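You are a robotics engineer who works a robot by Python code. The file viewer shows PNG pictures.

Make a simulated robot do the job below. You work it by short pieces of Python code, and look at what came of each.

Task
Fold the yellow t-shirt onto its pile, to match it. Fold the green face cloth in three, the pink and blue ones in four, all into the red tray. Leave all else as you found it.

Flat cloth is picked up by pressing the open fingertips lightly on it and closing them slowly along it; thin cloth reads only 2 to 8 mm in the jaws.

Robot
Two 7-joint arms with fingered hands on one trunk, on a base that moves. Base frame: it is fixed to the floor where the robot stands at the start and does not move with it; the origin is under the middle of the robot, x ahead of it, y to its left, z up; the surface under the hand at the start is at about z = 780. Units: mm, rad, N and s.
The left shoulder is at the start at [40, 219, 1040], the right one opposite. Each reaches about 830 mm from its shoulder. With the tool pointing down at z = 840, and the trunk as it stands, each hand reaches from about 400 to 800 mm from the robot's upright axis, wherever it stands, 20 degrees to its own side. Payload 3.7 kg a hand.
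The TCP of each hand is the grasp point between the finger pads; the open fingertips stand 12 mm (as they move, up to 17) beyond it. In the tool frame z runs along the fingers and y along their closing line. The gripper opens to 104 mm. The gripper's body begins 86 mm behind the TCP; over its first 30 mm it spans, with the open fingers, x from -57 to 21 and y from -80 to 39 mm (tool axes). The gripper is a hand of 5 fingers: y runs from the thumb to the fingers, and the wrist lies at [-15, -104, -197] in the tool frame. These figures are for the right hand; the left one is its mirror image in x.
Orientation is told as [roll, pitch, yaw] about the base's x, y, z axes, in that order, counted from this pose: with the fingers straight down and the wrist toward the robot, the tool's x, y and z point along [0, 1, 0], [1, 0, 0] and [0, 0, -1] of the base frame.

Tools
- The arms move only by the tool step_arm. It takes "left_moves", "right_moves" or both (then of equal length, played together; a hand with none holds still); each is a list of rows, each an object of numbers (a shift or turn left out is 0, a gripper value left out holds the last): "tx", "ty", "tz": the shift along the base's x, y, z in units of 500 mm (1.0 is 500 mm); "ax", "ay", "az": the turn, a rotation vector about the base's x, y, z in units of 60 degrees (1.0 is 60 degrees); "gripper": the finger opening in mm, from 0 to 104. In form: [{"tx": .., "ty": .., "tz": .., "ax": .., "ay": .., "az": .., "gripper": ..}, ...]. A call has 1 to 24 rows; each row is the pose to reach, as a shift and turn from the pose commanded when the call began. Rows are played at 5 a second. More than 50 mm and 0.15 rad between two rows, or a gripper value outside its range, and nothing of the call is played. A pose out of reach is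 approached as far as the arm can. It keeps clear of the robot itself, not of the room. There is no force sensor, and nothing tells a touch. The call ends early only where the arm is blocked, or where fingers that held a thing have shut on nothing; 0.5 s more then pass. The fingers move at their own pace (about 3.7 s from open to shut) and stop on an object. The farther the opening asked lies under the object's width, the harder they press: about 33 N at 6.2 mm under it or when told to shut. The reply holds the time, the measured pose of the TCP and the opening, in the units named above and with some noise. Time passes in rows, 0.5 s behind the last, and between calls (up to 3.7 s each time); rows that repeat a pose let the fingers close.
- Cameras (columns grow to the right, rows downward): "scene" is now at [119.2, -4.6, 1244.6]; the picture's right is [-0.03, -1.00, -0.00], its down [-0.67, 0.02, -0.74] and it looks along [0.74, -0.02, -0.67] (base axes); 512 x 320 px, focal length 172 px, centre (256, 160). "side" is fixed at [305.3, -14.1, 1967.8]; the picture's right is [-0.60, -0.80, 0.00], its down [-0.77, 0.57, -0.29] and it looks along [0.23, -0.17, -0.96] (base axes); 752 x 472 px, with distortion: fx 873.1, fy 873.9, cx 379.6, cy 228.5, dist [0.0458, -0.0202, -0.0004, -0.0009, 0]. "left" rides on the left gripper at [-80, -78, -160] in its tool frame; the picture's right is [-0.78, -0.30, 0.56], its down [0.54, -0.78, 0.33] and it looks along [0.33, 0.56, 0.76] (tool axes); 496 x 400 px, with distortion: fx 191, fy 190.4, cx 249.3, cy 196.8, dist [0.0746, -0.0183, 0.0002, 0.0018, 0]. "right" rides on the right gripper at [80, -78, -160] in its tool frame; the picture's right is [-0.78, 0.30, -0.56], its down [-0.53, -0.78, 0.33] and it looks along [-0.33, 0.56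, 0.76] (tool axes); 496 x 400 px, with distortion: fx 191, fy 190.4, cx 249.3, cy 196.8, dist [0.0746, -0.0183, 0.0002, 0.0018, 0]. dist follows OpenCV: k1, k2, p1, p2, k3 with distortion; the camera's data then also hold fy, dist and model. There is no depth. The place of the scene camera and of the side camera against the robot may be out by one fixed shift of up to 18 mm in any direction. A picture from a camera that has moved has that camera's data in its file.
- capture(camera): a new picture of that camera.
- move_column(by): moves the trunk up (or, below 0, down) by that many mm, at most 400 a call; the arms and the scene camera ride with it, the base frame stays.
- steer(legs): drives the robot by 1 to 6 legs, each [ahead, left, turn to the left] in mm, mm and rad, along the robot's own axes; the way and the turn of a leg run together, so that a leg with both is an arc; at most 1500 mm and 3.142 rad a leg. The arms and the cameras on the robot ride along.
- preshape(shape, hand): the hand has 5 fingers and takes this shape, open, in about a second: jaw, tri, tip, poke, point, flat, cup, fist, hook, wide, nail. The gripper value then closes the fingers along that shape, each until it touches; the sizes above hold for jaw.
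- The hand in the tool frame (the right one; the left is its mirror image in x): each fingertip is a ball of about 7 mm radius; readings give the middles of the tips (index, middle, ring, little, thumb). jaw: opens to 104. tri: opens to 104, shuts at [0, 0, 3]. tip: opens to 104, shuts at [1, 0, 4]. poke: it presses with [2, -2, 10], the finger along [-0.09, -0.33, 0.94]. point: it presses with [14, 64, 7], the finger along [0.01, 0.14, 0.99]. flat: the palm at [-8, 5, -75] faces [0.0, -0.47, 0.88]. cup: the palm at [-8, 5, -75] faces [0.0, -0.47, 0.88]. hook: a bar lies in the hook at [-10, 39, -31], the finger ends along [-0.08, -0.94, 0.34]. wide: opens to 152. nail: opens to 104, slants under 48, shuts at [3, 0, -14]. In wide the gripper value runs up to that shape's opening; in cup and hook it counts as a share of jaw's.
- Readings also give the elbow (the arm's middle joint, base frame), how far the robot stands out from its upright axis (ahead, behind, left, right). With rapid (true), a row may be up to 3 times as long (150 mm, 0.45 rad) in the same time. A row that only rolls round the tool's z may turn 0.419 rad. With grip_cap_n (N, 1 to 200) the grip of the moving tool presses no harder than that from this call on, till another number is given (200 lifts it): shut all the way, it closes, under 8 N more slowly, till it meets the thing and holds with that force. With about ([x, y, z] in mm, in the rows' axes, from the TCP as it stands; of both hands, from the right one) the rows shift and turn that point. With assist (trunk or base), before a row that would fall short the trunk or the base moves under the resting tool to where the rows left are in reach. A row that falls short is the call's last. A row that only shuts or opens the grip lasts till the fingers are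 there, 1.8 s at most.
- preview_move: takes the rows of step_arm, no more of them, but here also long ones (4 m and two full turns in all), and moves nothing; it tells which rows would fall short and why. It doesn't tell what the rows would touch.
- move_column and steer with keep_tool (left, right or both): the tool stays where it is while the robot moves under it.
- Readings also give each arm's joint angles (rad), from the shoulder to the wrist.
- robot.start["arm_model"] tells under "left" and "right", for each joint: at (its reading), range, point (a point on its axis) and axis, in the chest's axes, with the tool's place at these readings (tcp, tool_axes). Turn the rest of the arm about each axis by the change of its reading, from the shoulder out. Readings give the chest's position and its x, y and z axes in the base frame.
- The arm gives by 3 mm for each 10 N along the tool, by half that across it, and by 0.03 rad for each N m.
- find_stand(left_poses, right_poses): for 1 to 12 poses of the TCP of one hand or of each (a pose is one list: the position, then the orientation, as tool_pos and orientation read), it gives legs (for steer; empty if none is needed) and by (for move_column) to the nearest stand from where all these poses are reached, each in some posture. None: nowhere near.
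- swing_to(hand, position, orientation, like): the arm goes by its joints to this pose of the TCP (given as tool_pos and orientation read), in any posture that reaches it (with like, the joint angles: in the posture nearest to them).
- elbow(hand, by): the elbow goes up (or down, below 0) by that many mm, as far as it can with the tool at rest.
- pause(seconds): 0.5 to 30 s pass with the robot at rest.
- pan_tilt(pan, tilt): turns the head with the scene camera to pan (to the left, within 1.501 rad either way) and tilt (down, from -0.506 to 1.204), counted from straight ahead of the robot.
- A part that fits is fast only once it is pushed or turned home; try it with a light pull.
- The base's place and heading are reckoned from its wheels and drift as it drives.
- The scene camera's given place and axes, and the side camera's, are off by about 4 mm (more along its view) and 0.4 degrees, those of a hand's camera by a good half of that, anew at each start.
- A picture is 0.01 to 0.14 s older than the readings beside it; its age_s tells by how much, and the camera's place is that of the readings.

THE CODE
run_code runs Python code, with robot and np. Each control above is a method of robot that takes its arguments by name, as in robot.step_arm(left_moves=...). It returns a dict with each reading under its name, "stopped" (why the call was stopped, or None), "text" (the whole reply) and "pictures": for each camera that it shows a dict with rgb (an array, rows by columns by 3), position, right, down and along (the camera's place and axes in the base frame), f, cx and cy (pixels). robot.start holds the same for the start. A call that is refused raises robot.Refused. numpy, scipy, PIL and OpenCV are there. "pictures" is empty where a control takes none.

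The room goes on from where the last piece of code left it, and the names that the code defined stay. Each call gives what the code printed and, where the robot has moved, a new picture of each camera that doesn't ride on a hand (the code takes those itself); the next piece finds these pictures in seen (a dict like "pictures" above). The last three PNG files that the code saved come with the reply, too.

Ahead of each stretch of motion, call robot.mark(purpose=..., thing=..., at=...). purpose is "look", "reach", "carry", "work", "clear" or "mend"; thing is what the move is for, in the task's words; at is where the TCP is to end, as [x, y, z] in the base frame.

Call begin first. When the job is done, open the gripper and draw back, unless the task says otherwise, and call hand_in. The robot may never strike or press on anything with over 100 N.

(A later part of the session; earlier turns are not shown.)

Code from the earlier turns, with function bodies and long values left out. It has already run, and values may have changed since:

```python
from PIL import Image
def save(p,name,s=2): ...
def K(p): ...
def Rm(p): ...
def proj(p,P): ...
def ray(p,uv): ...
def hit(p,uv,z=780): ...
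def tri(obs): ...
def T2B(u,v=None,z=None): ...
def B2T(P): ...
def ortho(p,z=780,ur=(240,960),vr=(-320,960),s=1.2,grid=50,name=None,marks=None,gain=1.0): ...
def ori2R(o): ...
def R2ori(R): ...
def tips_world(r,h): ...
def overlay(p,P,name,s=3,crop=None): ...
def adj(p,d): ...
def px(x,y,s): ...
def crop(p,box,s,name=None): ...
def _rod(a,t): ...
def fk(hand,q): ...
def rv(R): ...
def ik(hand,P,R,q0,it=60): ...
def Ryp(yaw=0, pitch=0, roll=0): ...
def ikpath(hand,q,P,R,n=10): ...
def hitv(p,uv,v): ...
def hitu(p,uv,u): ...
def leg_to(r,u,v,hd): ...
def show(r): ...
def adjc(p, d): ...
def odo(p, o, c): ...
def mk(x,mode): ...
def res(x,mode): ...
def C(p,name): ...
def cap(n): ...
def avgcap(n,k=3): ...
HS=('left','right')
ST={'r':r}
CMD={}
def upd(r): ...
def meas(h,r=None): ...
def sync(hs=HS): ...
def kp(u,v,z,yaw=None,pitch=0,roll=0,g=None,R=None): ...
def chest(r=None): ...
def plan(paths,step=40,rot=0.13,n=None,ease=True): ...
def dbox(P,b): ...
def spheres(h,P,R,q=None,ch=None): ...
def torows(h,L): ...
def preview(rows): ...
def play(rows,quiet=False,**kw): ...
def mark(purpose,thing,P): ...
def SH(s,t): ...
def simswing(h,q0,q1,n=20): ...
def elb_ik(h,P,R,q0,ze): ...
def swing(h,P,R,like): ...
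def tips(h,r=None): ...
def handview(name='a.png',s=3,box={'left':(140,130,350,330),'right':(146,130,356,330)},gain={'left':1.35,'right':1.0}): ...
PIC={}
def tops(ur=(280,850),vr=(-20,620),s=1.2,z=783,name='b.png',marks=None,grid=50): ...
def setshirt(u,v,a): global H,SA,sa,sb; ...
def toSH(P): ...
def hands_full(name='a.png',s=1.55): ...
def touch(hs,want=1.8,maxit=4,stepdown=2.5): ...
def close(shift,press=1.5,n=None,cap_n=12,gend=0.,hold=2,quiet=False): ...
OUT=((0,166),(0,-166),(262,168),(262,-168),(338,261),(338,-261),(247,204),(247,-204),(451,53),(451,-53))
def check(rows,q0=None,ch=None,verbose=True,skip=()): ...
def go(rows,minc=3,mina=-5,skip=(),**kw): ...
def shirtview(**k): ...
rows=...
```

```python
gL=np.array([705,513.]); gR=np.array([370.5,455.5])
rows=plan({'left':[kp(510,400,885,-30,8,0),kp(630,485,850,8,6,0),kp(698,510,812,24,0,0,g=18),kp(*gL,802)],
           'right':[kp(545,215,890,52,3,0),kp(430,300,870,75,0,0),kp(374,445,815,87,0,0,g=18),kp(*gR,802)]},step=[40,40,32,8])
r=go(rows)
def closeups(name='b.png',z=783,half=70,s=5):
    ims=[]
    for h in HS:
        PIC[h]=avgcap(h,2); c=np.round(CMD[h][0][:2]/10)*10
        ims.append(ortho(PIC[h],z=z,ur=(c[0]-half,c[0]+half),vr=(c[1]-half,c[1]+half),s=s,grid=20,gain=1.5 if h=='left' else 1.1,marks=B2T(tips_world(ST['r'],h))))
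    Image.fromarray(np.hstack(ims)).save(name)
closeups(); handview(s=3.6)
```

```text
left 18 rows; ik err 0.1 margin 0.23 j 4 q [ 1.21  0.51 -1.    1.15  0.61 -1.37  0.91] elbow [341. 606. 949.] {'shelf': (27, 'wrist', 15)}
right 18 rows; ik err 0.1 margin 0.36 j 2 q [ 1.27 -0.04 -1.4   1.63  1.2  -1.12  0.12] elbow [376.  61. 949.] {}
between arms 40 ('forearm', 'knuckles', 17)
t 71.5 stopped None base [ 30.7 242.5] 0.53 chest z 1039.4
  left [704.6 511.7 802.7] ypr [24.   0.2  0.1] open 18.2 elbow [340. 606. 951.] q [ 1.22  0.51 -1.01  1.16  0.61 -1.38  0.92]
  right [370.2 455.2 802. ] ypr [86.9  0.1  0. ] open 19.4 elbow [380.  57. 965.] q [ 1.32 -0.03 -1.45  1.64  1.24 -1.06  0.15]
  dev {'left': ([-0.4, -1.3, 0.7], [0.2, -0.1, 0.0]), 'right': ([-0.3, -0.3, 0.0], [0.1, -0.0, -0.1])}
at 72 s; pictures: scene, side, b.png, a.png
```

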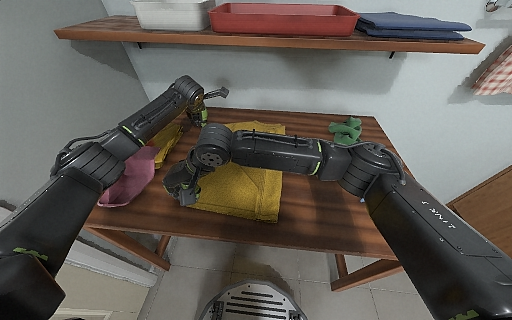

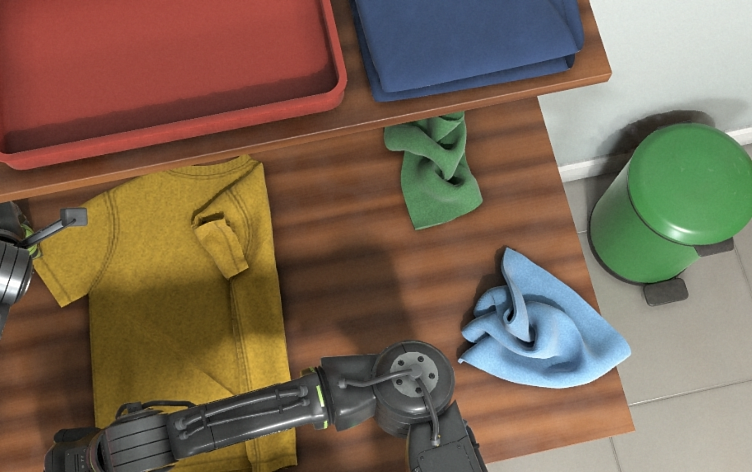

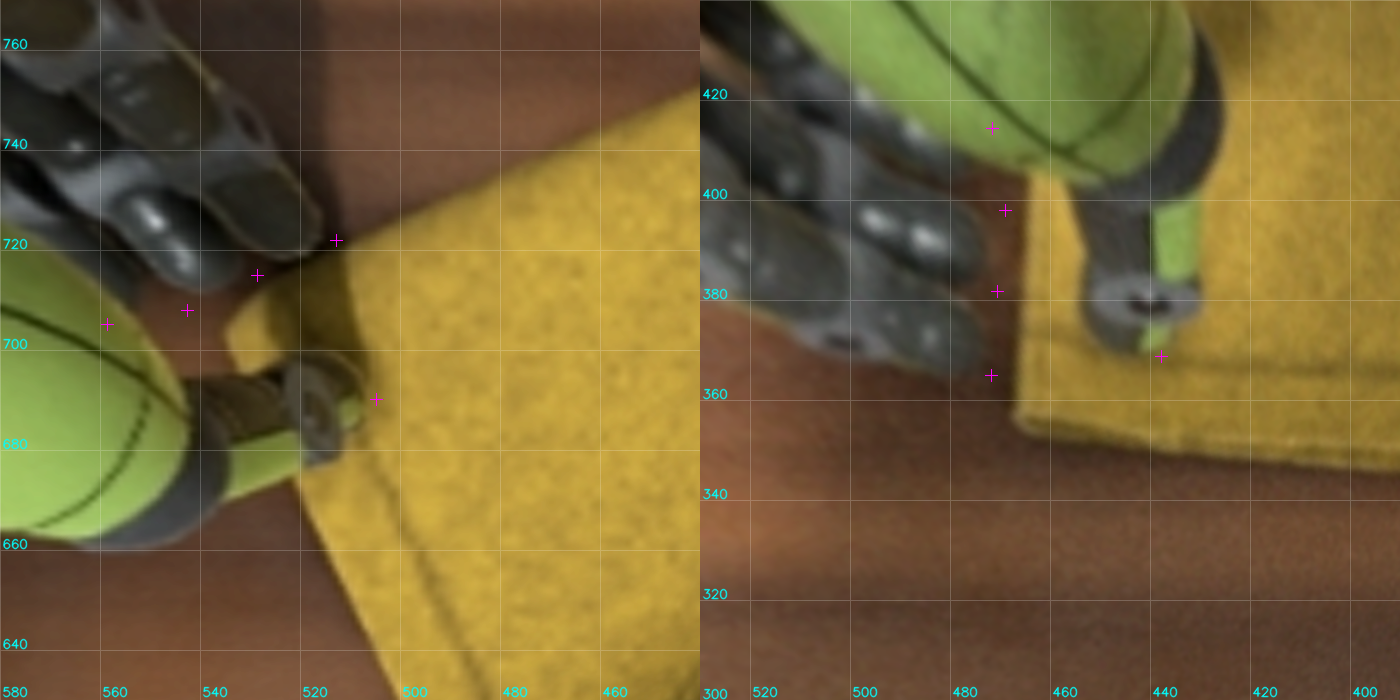

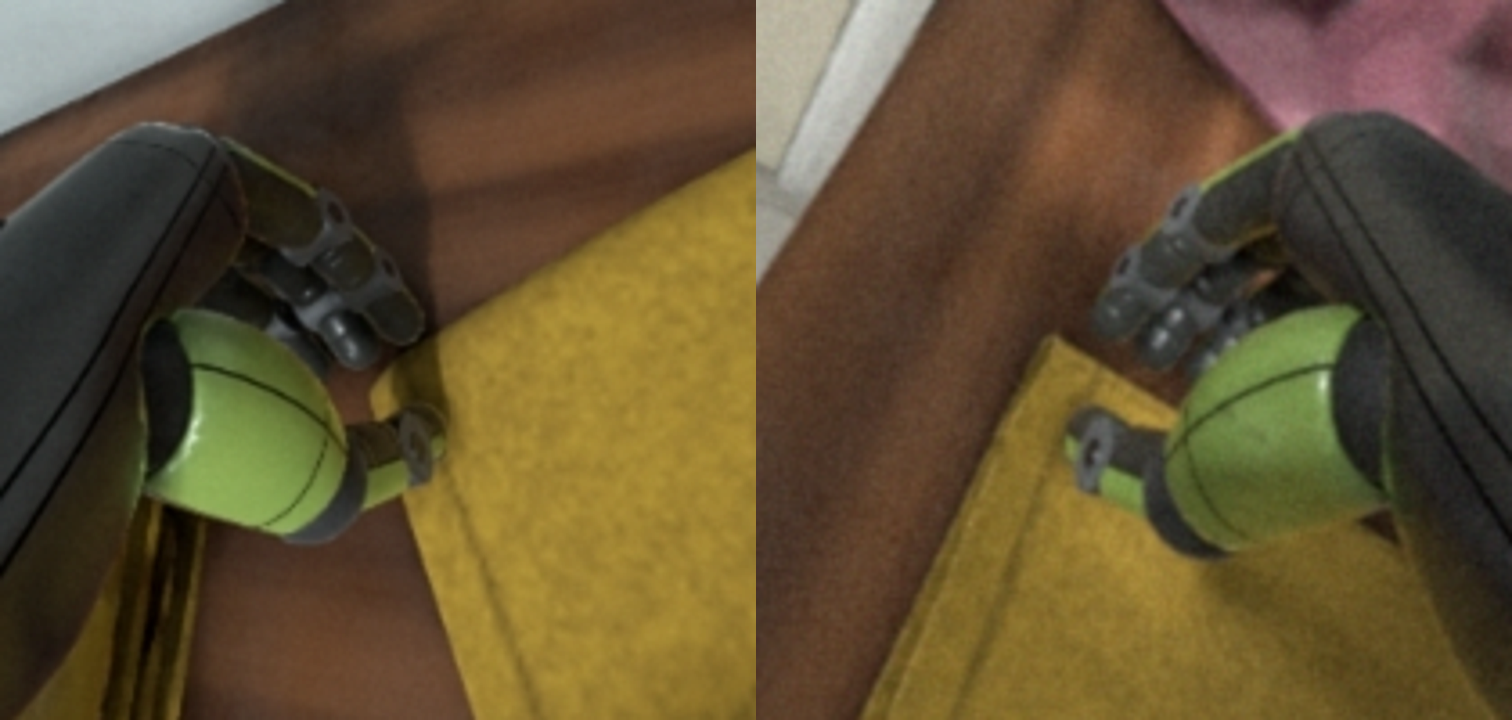

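```python
gL=gL+[5,-3]; gR=gR+[0,2.5]
rows=plan({'left':[kp(*gL,798),kp(*gL,793)],'right':[kp(*gR,797),kp(*gR,790)]},step=[8,5])
r=play(rows); touch(HS)
handview('b.png',s=3.6)
mark('work','yellow t-shirt',(*gL,792))
r=close({'left':-9,'right':-9},n=5)
handview(s=3.6)
```

```text
t 72.6 stopped None base [ 30.7 242.5] 0.53 chest z 1039.6
  left [709.7 508.8 798.7] ypr [23.9  0.2 -0. ] open 19.4 elbow [343. 599. 950.] q [ 1.22  0.49 -1.01  1.12  0.61 -1.35  0.91]
  right [369.9 457.8 791.8] ypr [86.9  0.1 -0.1] open 19.8 elbow [382.  59. 974.] q [ 1.36 -0.04 -1.52  1.62  1.26 -1.    0.16]
  dev {'left': ([-0.3, -1.2, 5.7], [0.1, -0.2, -0.1]), 'right': ([-0.6, -0.2, 1.8], [0.1, -0.1, -0.1])}
touch {'left': (np.float64(2.5), [795.4, 794.3, 799.5, 810.9, 795.7]), 'right': (np.float64(2.2), [788.4, 788.6, 792.7, 804.2, 789.0])}
t 74.9 stopped None base [ 30.7 242.5] 0.53 chest z 1039.4
  left [701.9 506.2 798.9] ypr [24.   0.2  0.1] open 6.1 elbow [339. 605. 947.] q [ 1.2   0.51 -1.01  1.18  0.6  -1.38  0.94]
  right [370.1 448.4 791.3] ypr [86.9  0.1  0. ] open 7.6 elbow [382.  49. 974.] q [ 1.36 -0.01 -1.52  1.66  1.26 -1.    0.17]
  dev {'left': ([0.2, -0.2, 1.0], [0.2, -0.1, -0.0]), 'right': ([0.0, -0.6, 0.6], [0.1, -0.0, -0.1])}
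left opening 6.1 [[-6.0, 9.1, 3.6], [11.1, 7.9, 3.5], [27.1, 5.9, -0.2], [42.9, 7.7, -11.6], [-0.4, -0.7, -0.6]]
right opening 7.6 [[5.7, 9.1, 3.5], [-10.7, 9.3, 3.1], [-27.1, 6.3, 0.4], [-42.5, 7.5, -12.4], [0.9, -5.0, 1.2]]
at 75 s; pictures: scene, side, b.png, a.png
```

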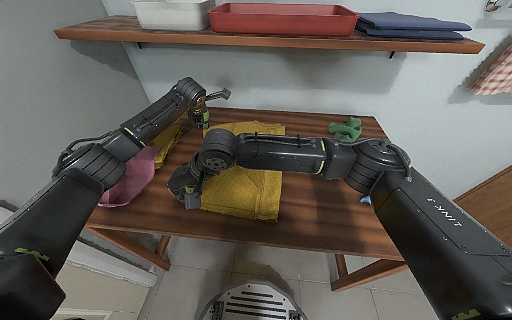

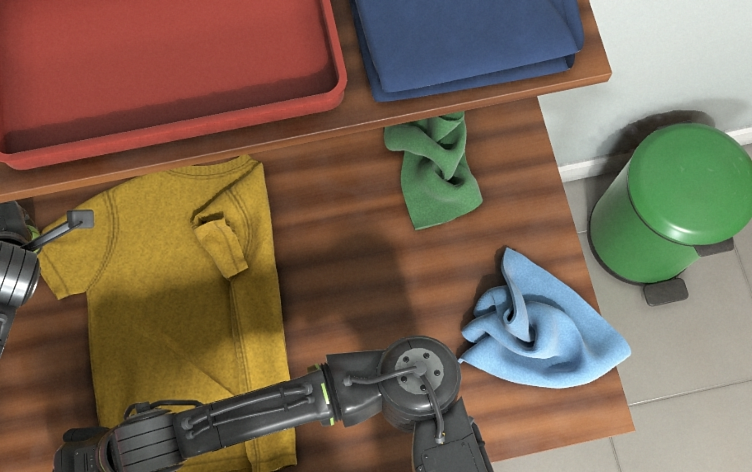

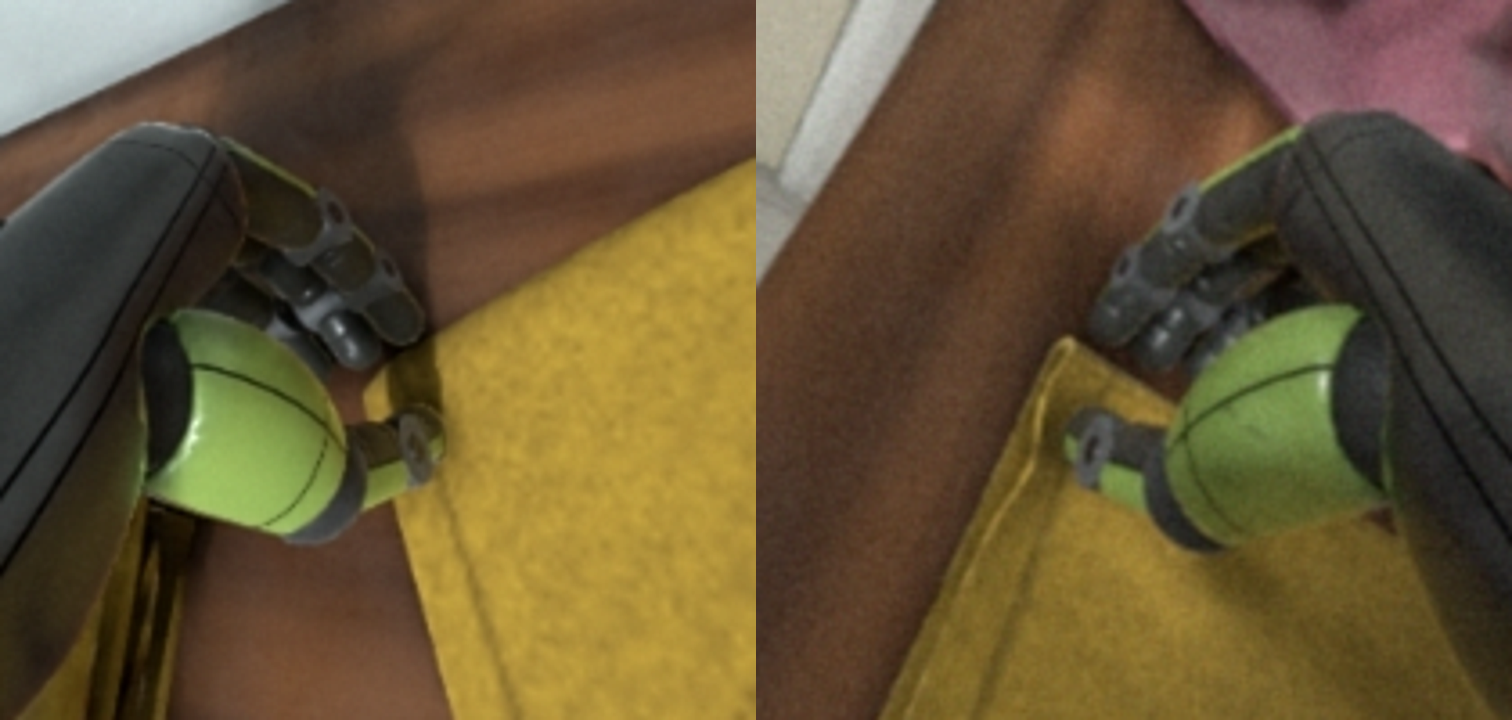

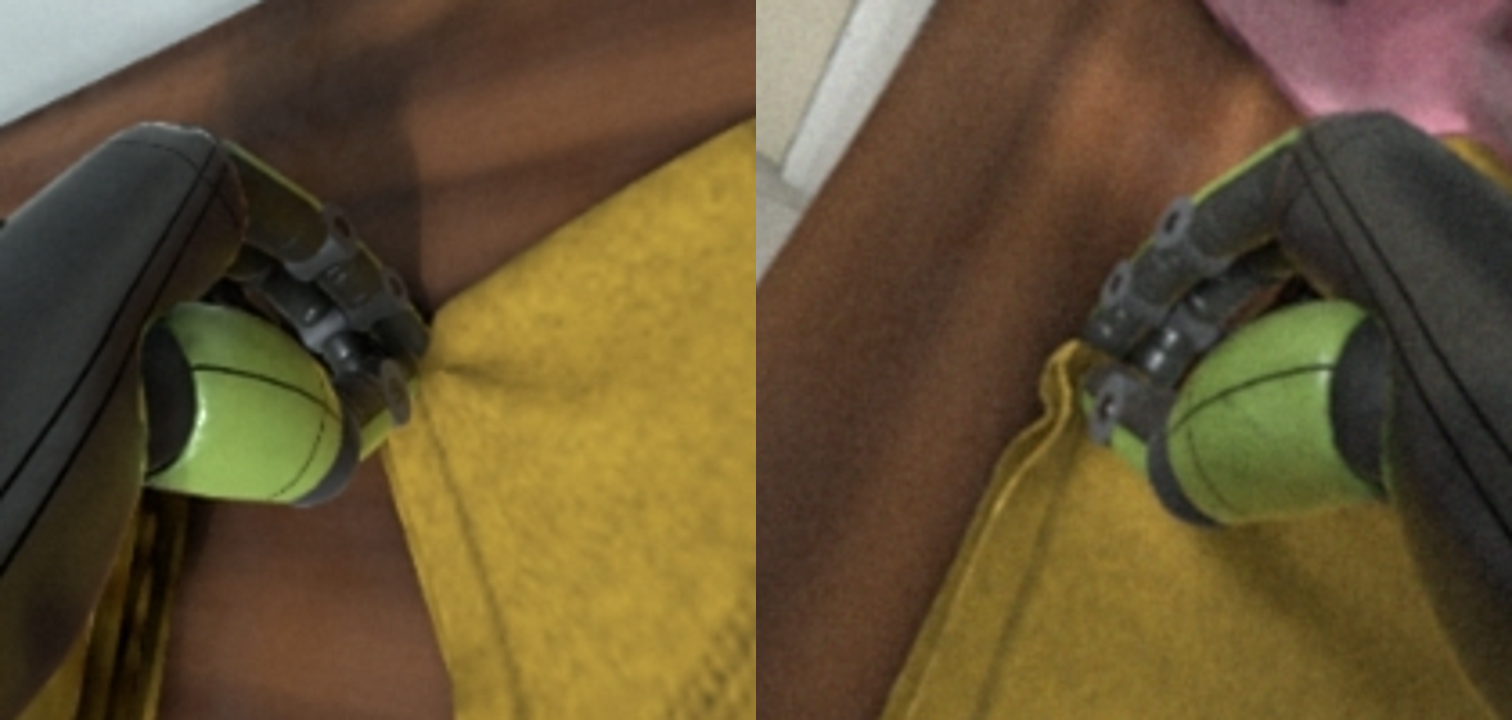

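```python
print(toSH(CMD['left'][0]),toSH(CMD['right'][0]))
mark('work','yellow t-shirt',(*SH(341,-25),812))
rows=plan({'left':[kp(*SH(341,226),830,22,12,4),kp(*SH(341,180),880,14,24,10),kp(*SH(341,112),910,2,28,14)],
           'right':[kp(*SH(15,148),804,87,4,0),kp(*SH(15,131),823,86,10,0),kp(*SH(15,103),835,85,16,0)]},step=20)
r=go(rows); hands_full(); shirtview()
```

```text
[341.07 234.45] [ 14.99 150.7 ]
left 9 rows; ik err 0.0 margin 0.54 j 6 q [ 1.3   0.44 -1.2   1.6   0.21 -1.45  1.  ] elbow [356. 586. 966.] {}
right 9 rows; ik err 0.2 margin 0.42 j 2 q [ 1.27  0.3  -1.42  1.98  1.15 -0.82  0.22] elbow [371. -44. 953.] {}
between arms 27 ('forearm', 'knuckles', 5)
!! STOP clock: 76.6
left_tool_pos: [827.1, 123.3, 872.8]
left_orientation: [0.152, -0.38, -0.162]
left_opening: 0.0
left_shape: jaw
left_fingertips: [[-6.5, 6.3, 3.3], [10.8, 3.9, 4.3], [27.6, 3.7, 0.8], [42.2, 6.3, -12.7], [-0.6, -3.2, 3.0]]
left_joint angles: [1.25, 0.532, -1.15, 1.518, 0.284, -1.463, 1.073]
left_elbow: [565.9, 409.0, 957.9]
right_tool_pos: [516.9, 237.1, 820.5]
right_orientation: [0.0, -0.152, 1.07]
right_opening: 7.2
right_shape: jaw
right_fingertips: [[5.7, 9.1, 3.5], [-11.4, 7.6, 2.9], [-27.0, 4.4, 0.3], [-42.6, 7.5, -12.6], [0.9, -5.0, 1.2]]
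right_joint angles: [1.33, 0.124, -1.459, 1.815, 1.208, -0.918, 0.202]
right_elbow: [347.9, -155.1, 965.9]
left joints allow a turn about the tool's z of: [2.094, -1.047]
right joints allow a turn about the tool's z of: [2.094, -1.047]
trunk travel left (down, up): [-277.0, 195.0]
robot x, y, heading: [130.3, 206.8, -0.427]
stands out
t 76.6 stopped stopped in row 5 (left hand): the held thing left the tool; the commanded pose is now the measured one base [ 30.7 242.5] 0.53 chest z 1039.2
  left [697.5 461.3 872.8] ypr [15.7 21.8  8.7] open 0.0 elbow [340. 610. 958.] q [ 1.25  0.53 -1.15  1.52  0.28 -1.46  1.07]
  right [368.3 433.3 820.5] ypr [86.3  8.7 -0. ] open 7.2 elbow [381.   6. 966.] q [ 1.33  0.12 -1.46  1.82  1.21 -0.92  0.2 ]
Traceback (most recent call last):
  File "code47", line 6, in <module>
    r=go(rows); hands_full(); shirtview()
  File "code40", line 30, in go
    return play(rows,**kw)
  File "code14", line 92, in play
    print('!! STOP',r['text'][:900]); show(r); raise RuntimeError('stopped')
                                               ^^^^^^^^^^^^^^^^^^^^^^^^^^^^^
RuntimeError: stopped
at 77 s; pictures: scene, side
```

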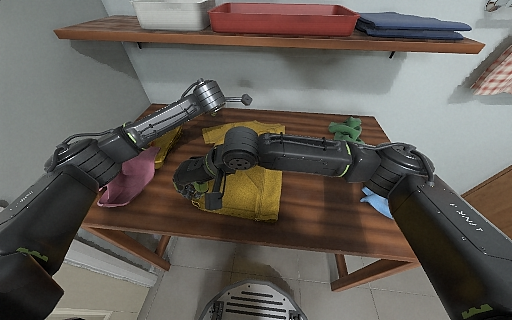

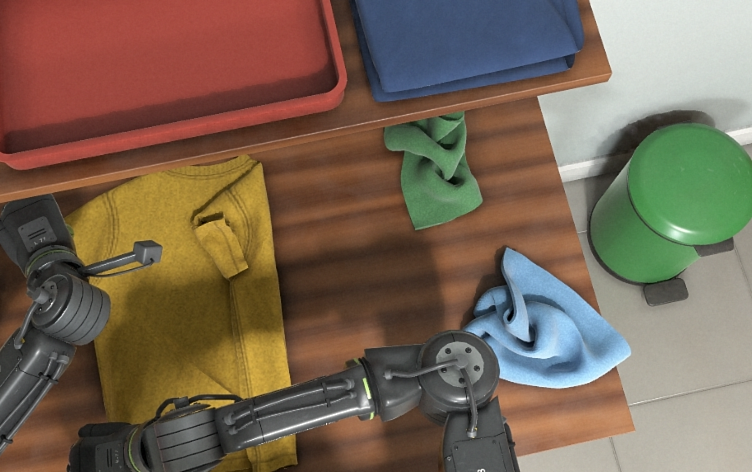

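```python
sync(); PIC['left']=avgcap('left',3)
a=np.clip(crop(PIC['left'],(190,150,390,350),3.6)*1.5,0,255).astype(np.uint8)
b=ortho(PIC['left'],z=784,ur=(590,770),vr=(390,570),s=4,grid=20,gain=1.5); Image.fromarray(np.hstack([a,b])).save('a.png')
shirtview()
```

```text
at 78 s; pictures: a.png, b.png
```

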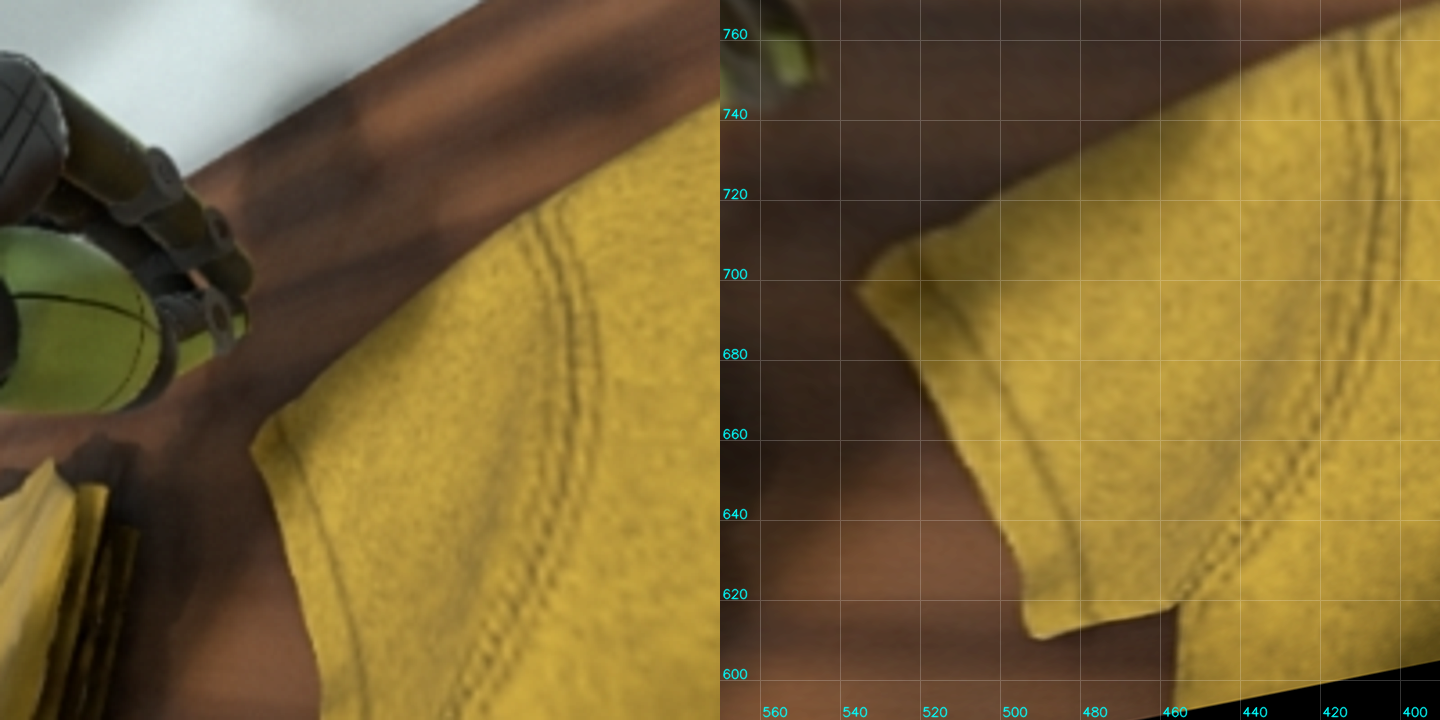

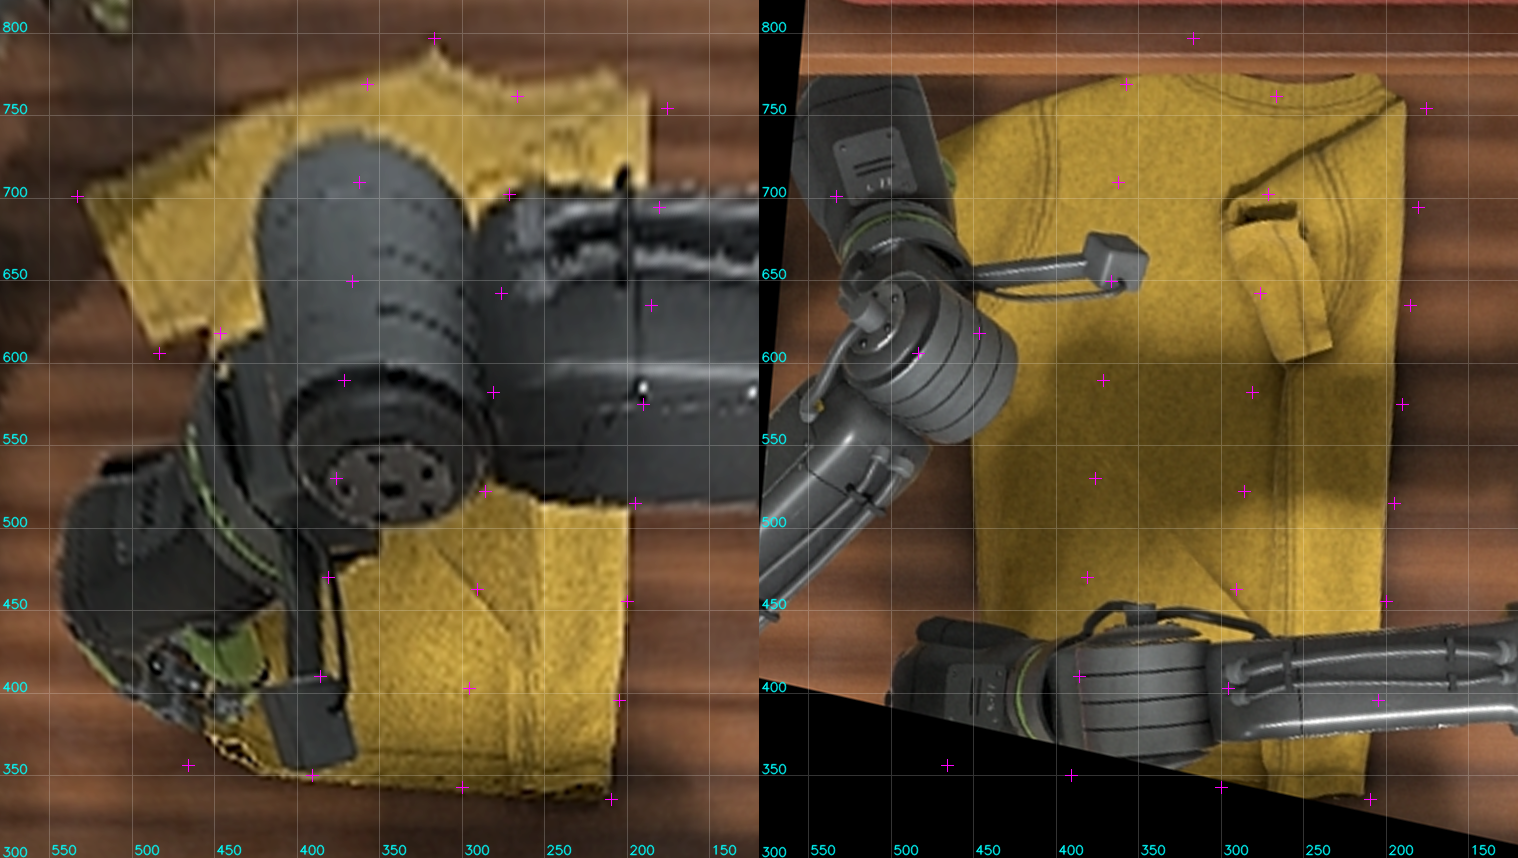

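```python
mark('mend','yellow t-shirt',(699,505,797))
gL=np.array([700,505.])
CMD['left']=(*CMD['left'][:2],3.)
rows=plan({'left':[kp(699,495,830,24,6,2,g=28),kp(*gL,808,26,0,0,g=29),kp(*gL,796.5)]},step=[25,18,6])
r=go(rows); touch(['left'])
handview('b.png',s=3.6)
r=close({'left':-12},n=8,press=2.0)
handview(s=3.6)
```

```text
left 8 rows; ik err 0.1 margin 0.54 j 6 q [ 1.21  0.5  -1.02  1.17  0.59 -1.4   0.98] elbow [342. 604. 946.] {'shelf': (27, 'wrist', 4)}
between arms 36 ('forearm', 'knuckles', 0)
t 79.4 stopped None base [ 30.7 242.5] 0.53 chest z 1039.3
  left [700.2 504.4 799.3] ypr [26.  -0.  -0.2] open 30.0 elbow [339. 602. 946.] q [ 1.2   0.5  -1.    1.18  0.58 -1.41  0.97]
  right [367.7 432.9 820.8] ypr [86.4  8.7 -0.1] open 7.2 elbow [381.   7. 967.] q [ 1.33  0.12 -1.46  1.82  1.21 -0.92  0.2 ]
  dev {'left': ([0.2, -0.6, 2.8], [-0.2, -0.1, -0.0])}
touch {'left': (np.float64(2.8), [794.4, 795.6, 799.4, 811.0, 796.1])}
t 82.7 stopped None base [ 30.7 242.5] 0.53 chest z 1039.3
  left [689.1 500.  798.1] ypr [26.1  0.1 -0.1] open 8.4 elbow [336. 608. 942.] q [ 1.18  0.52 -1.    1.25  0.57 -1.44  1.  ]
  right [368.  433.1 820.6] ypr [86.4  8.7 -0. ] open 7.2 elbow [381.   7. 966.] q [ 1.33  0.12 -1.46  1.81  1.21 -0.92  0.2 ]
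  dev {'left': ([-0.1, 0.2, 0.8], [-0.1, -0.2, 0.1])}
left opening 8.4 [[-5.8, 9.5, 4.0], [11.2, 9.7, 2.9], [27.3, 7.2, 0.1], [42.7, 8.2, -12.0], [-0.6, -3.5, -0.3]]
at 83 s; pictures: scene, side, b.png, a.png
```

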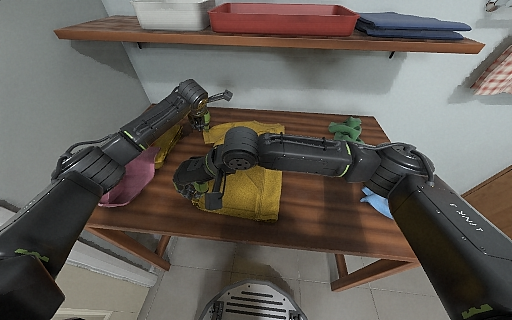

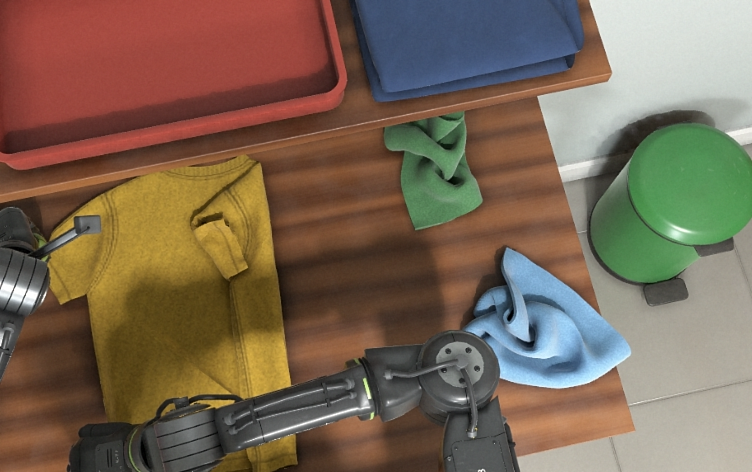

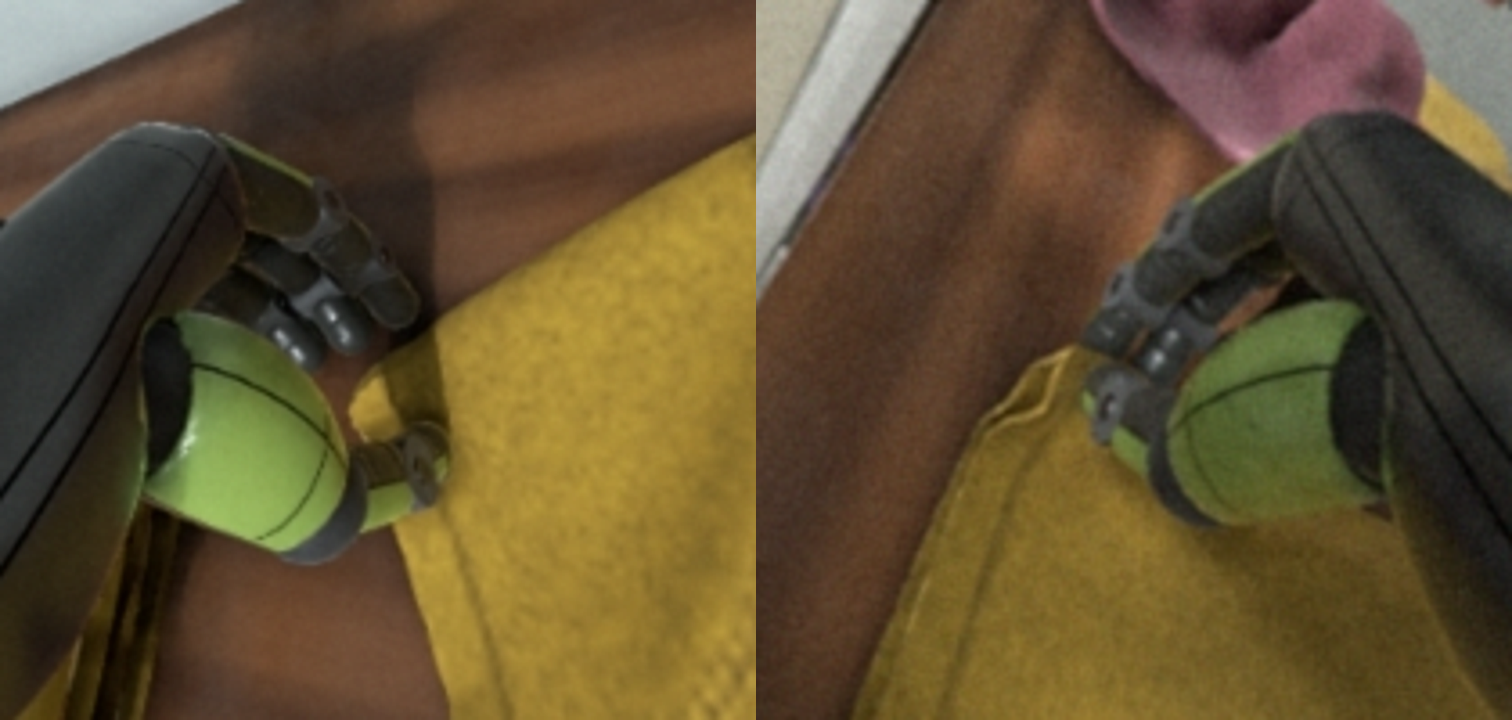

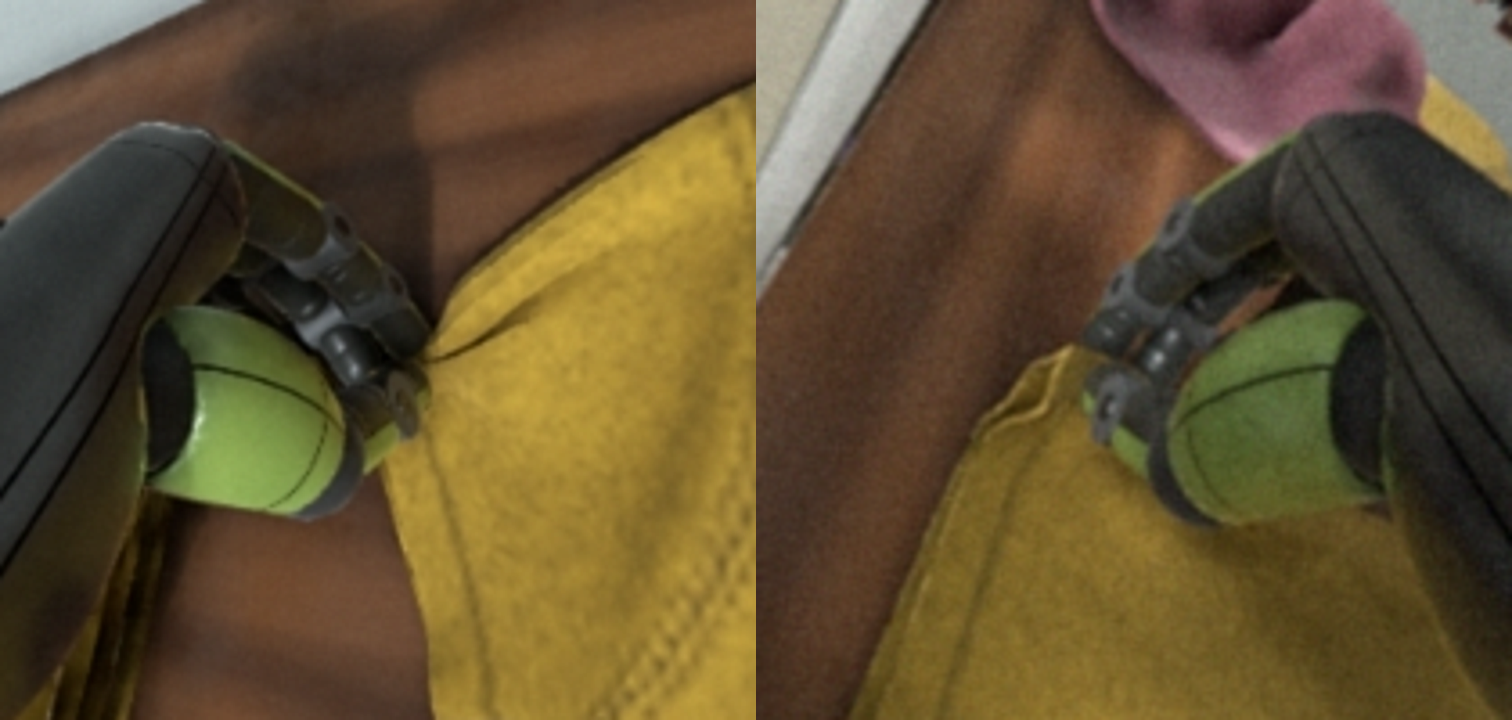

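```python
print(toSH(CMD['left'][0]),toSH(CMD['right'][0]))
mark('work','yellow t-shirt',(*SH(332,-20),812))
rows=plan({'left':[kp(*SH(330,223),815,25,5,2),kp(*SH(332,212),840,22,12,4),kp(*SH(334,175),880,14,24,10),kp(*SH(334,112),905,2,28,14)],
           'right':[kp(*SH(15,134),822),kp(*SH(15,131),824),kp(*SH(15,121),830,86,12,0),kp(*SH(15,103),835,85,16,0)]},step=[9,14,20,22])
r=go(rows); hands_full(); shirtview()
```

```text
[329.08 226.86] [ 14.49 134.93]
left 10 rows; ik err 0.0 margin 0.51 j 6 q [ 1.28  0.45 -1.2   1.63  0.2  -1.46  1.01] elbow [353. 589. 961.] {}
right 10 rows; ik err 0.2 margin 0.53 j 2 q [ 1.27  0.29 -1.42  1.98  1.15 -0.83  0.22] elbow [370. -44. 952.] {}
between arms 23 ('forearm', 'knuckles', 9)
t 85.2 stopped None base [ 30.7 242.5] 0.53 chest z 1039.7
  left [684.9 384.5 904.8] ypr [ 1.6 28.1 14.3] open 7.2 elbow [352. 590. 964.] q [ 1.28  0.46 -1.21  1.64  0.21 -1.46  1.02]
  right [366.  401.1 835.4] ypr [85.3 16.  -0.2] open 7.2 elbow [370. -45. 952.] q [ 1.27  0.29 -1.42  1.98  1.15 -0.83  0.22]
  dev {'left': ([-0.0, -0.4, -0.2], [0.3, -0.1, -0.2]), 'right': ([-0.2, -0.4, 0.4], [-0.0, -0.2, 0.3])}
at 86 s; pictures: scene, side, a.png, b.png
```

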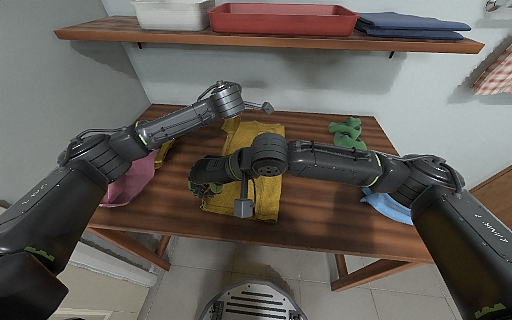

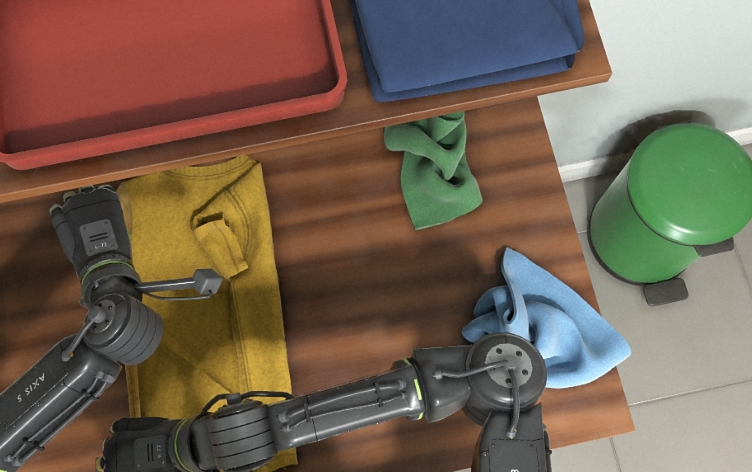

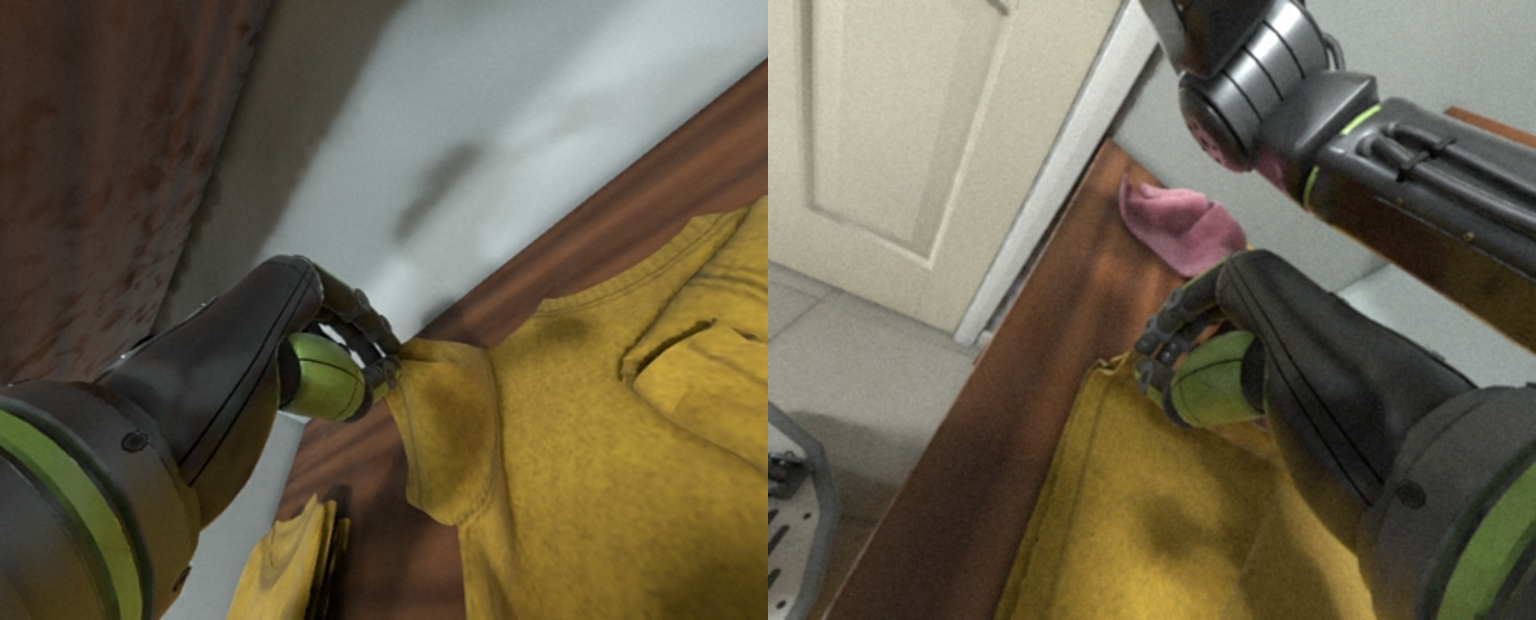

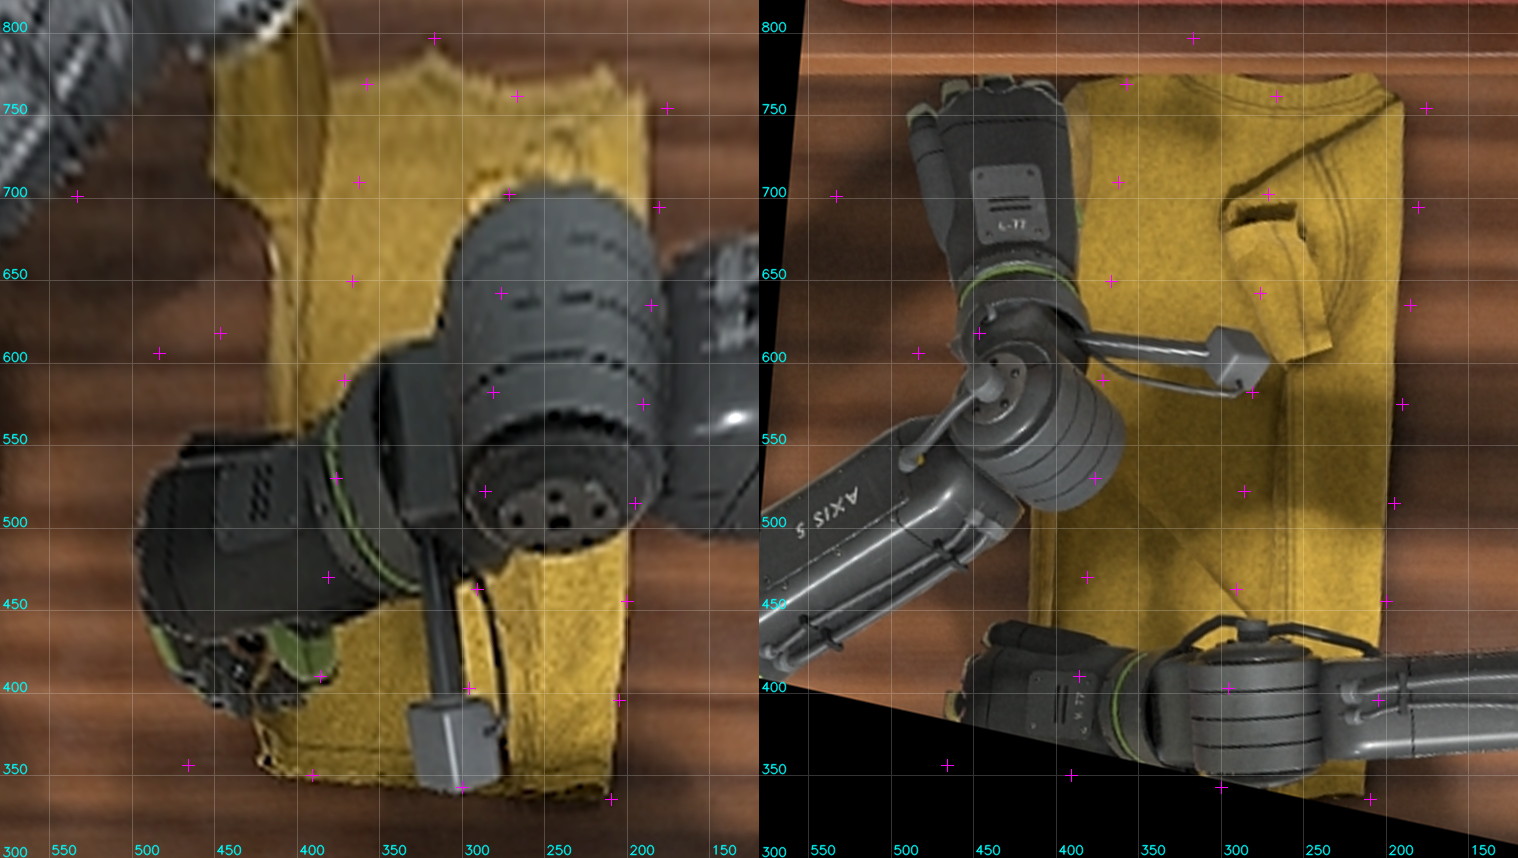

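```python
rows=plan({'left':[kp(*SH(335,55),882,-10,18,18),kp(*SH(335,8),840,-22,6,20),kp(*SH(335,-20),817,-28,0,20)],
           'right':[kp(*SH(14,76),822,84,22,0),kp(*SH(14,60),808,84,26,0),kp(*SH(15,53),802,84,28,0)]},step=18)
r=go(rows); hands_full(); shirtview()
```

```text
left 9 rows; ik err 0.0 margin 0.53 j 2 q [ 1.34  0.12 -1.29  1.17  0.67 -1.28  0.42] elbow [381. 487. 973.] {}
right 9 rows; ik err 0.2 margin 0.4 j 4 q [ 1.07  0.56 -1.43  2.11  1.06 -0.53  0.08] elbow [ 320. -124.  909.] {}
between arms 32 ('forearm', 'knuckles', 0)
t 88.5 stopped None base [ 30.7 242.5] 0.53 chest z 1039.6
  left [675.6 252.9 816.4] ypr [-28.1   0.2  20.1] open 5.7 elbow [379. 488. 972.] q [ 1.34  0.13 -1.28  1.18  0.66 -1.28  0.43]
  right [361.9 350.6 802.2] ypr [83.9 28.1  0.1] open 7.2 elbow [ 319. -125.  907.] q [ 1.06  0.56 -1.43  2.11  1.06 -0.54  0.08]
  dev {'left': ([0.3, -0.3, -0.6], [-0.0, -0.3, -0.1]), 'right': ([-0.3, -1.0, 0.2], [0.1, 0.1, -0.0])}
at 89 s; pictures: scene, side, a.png, b.png
```

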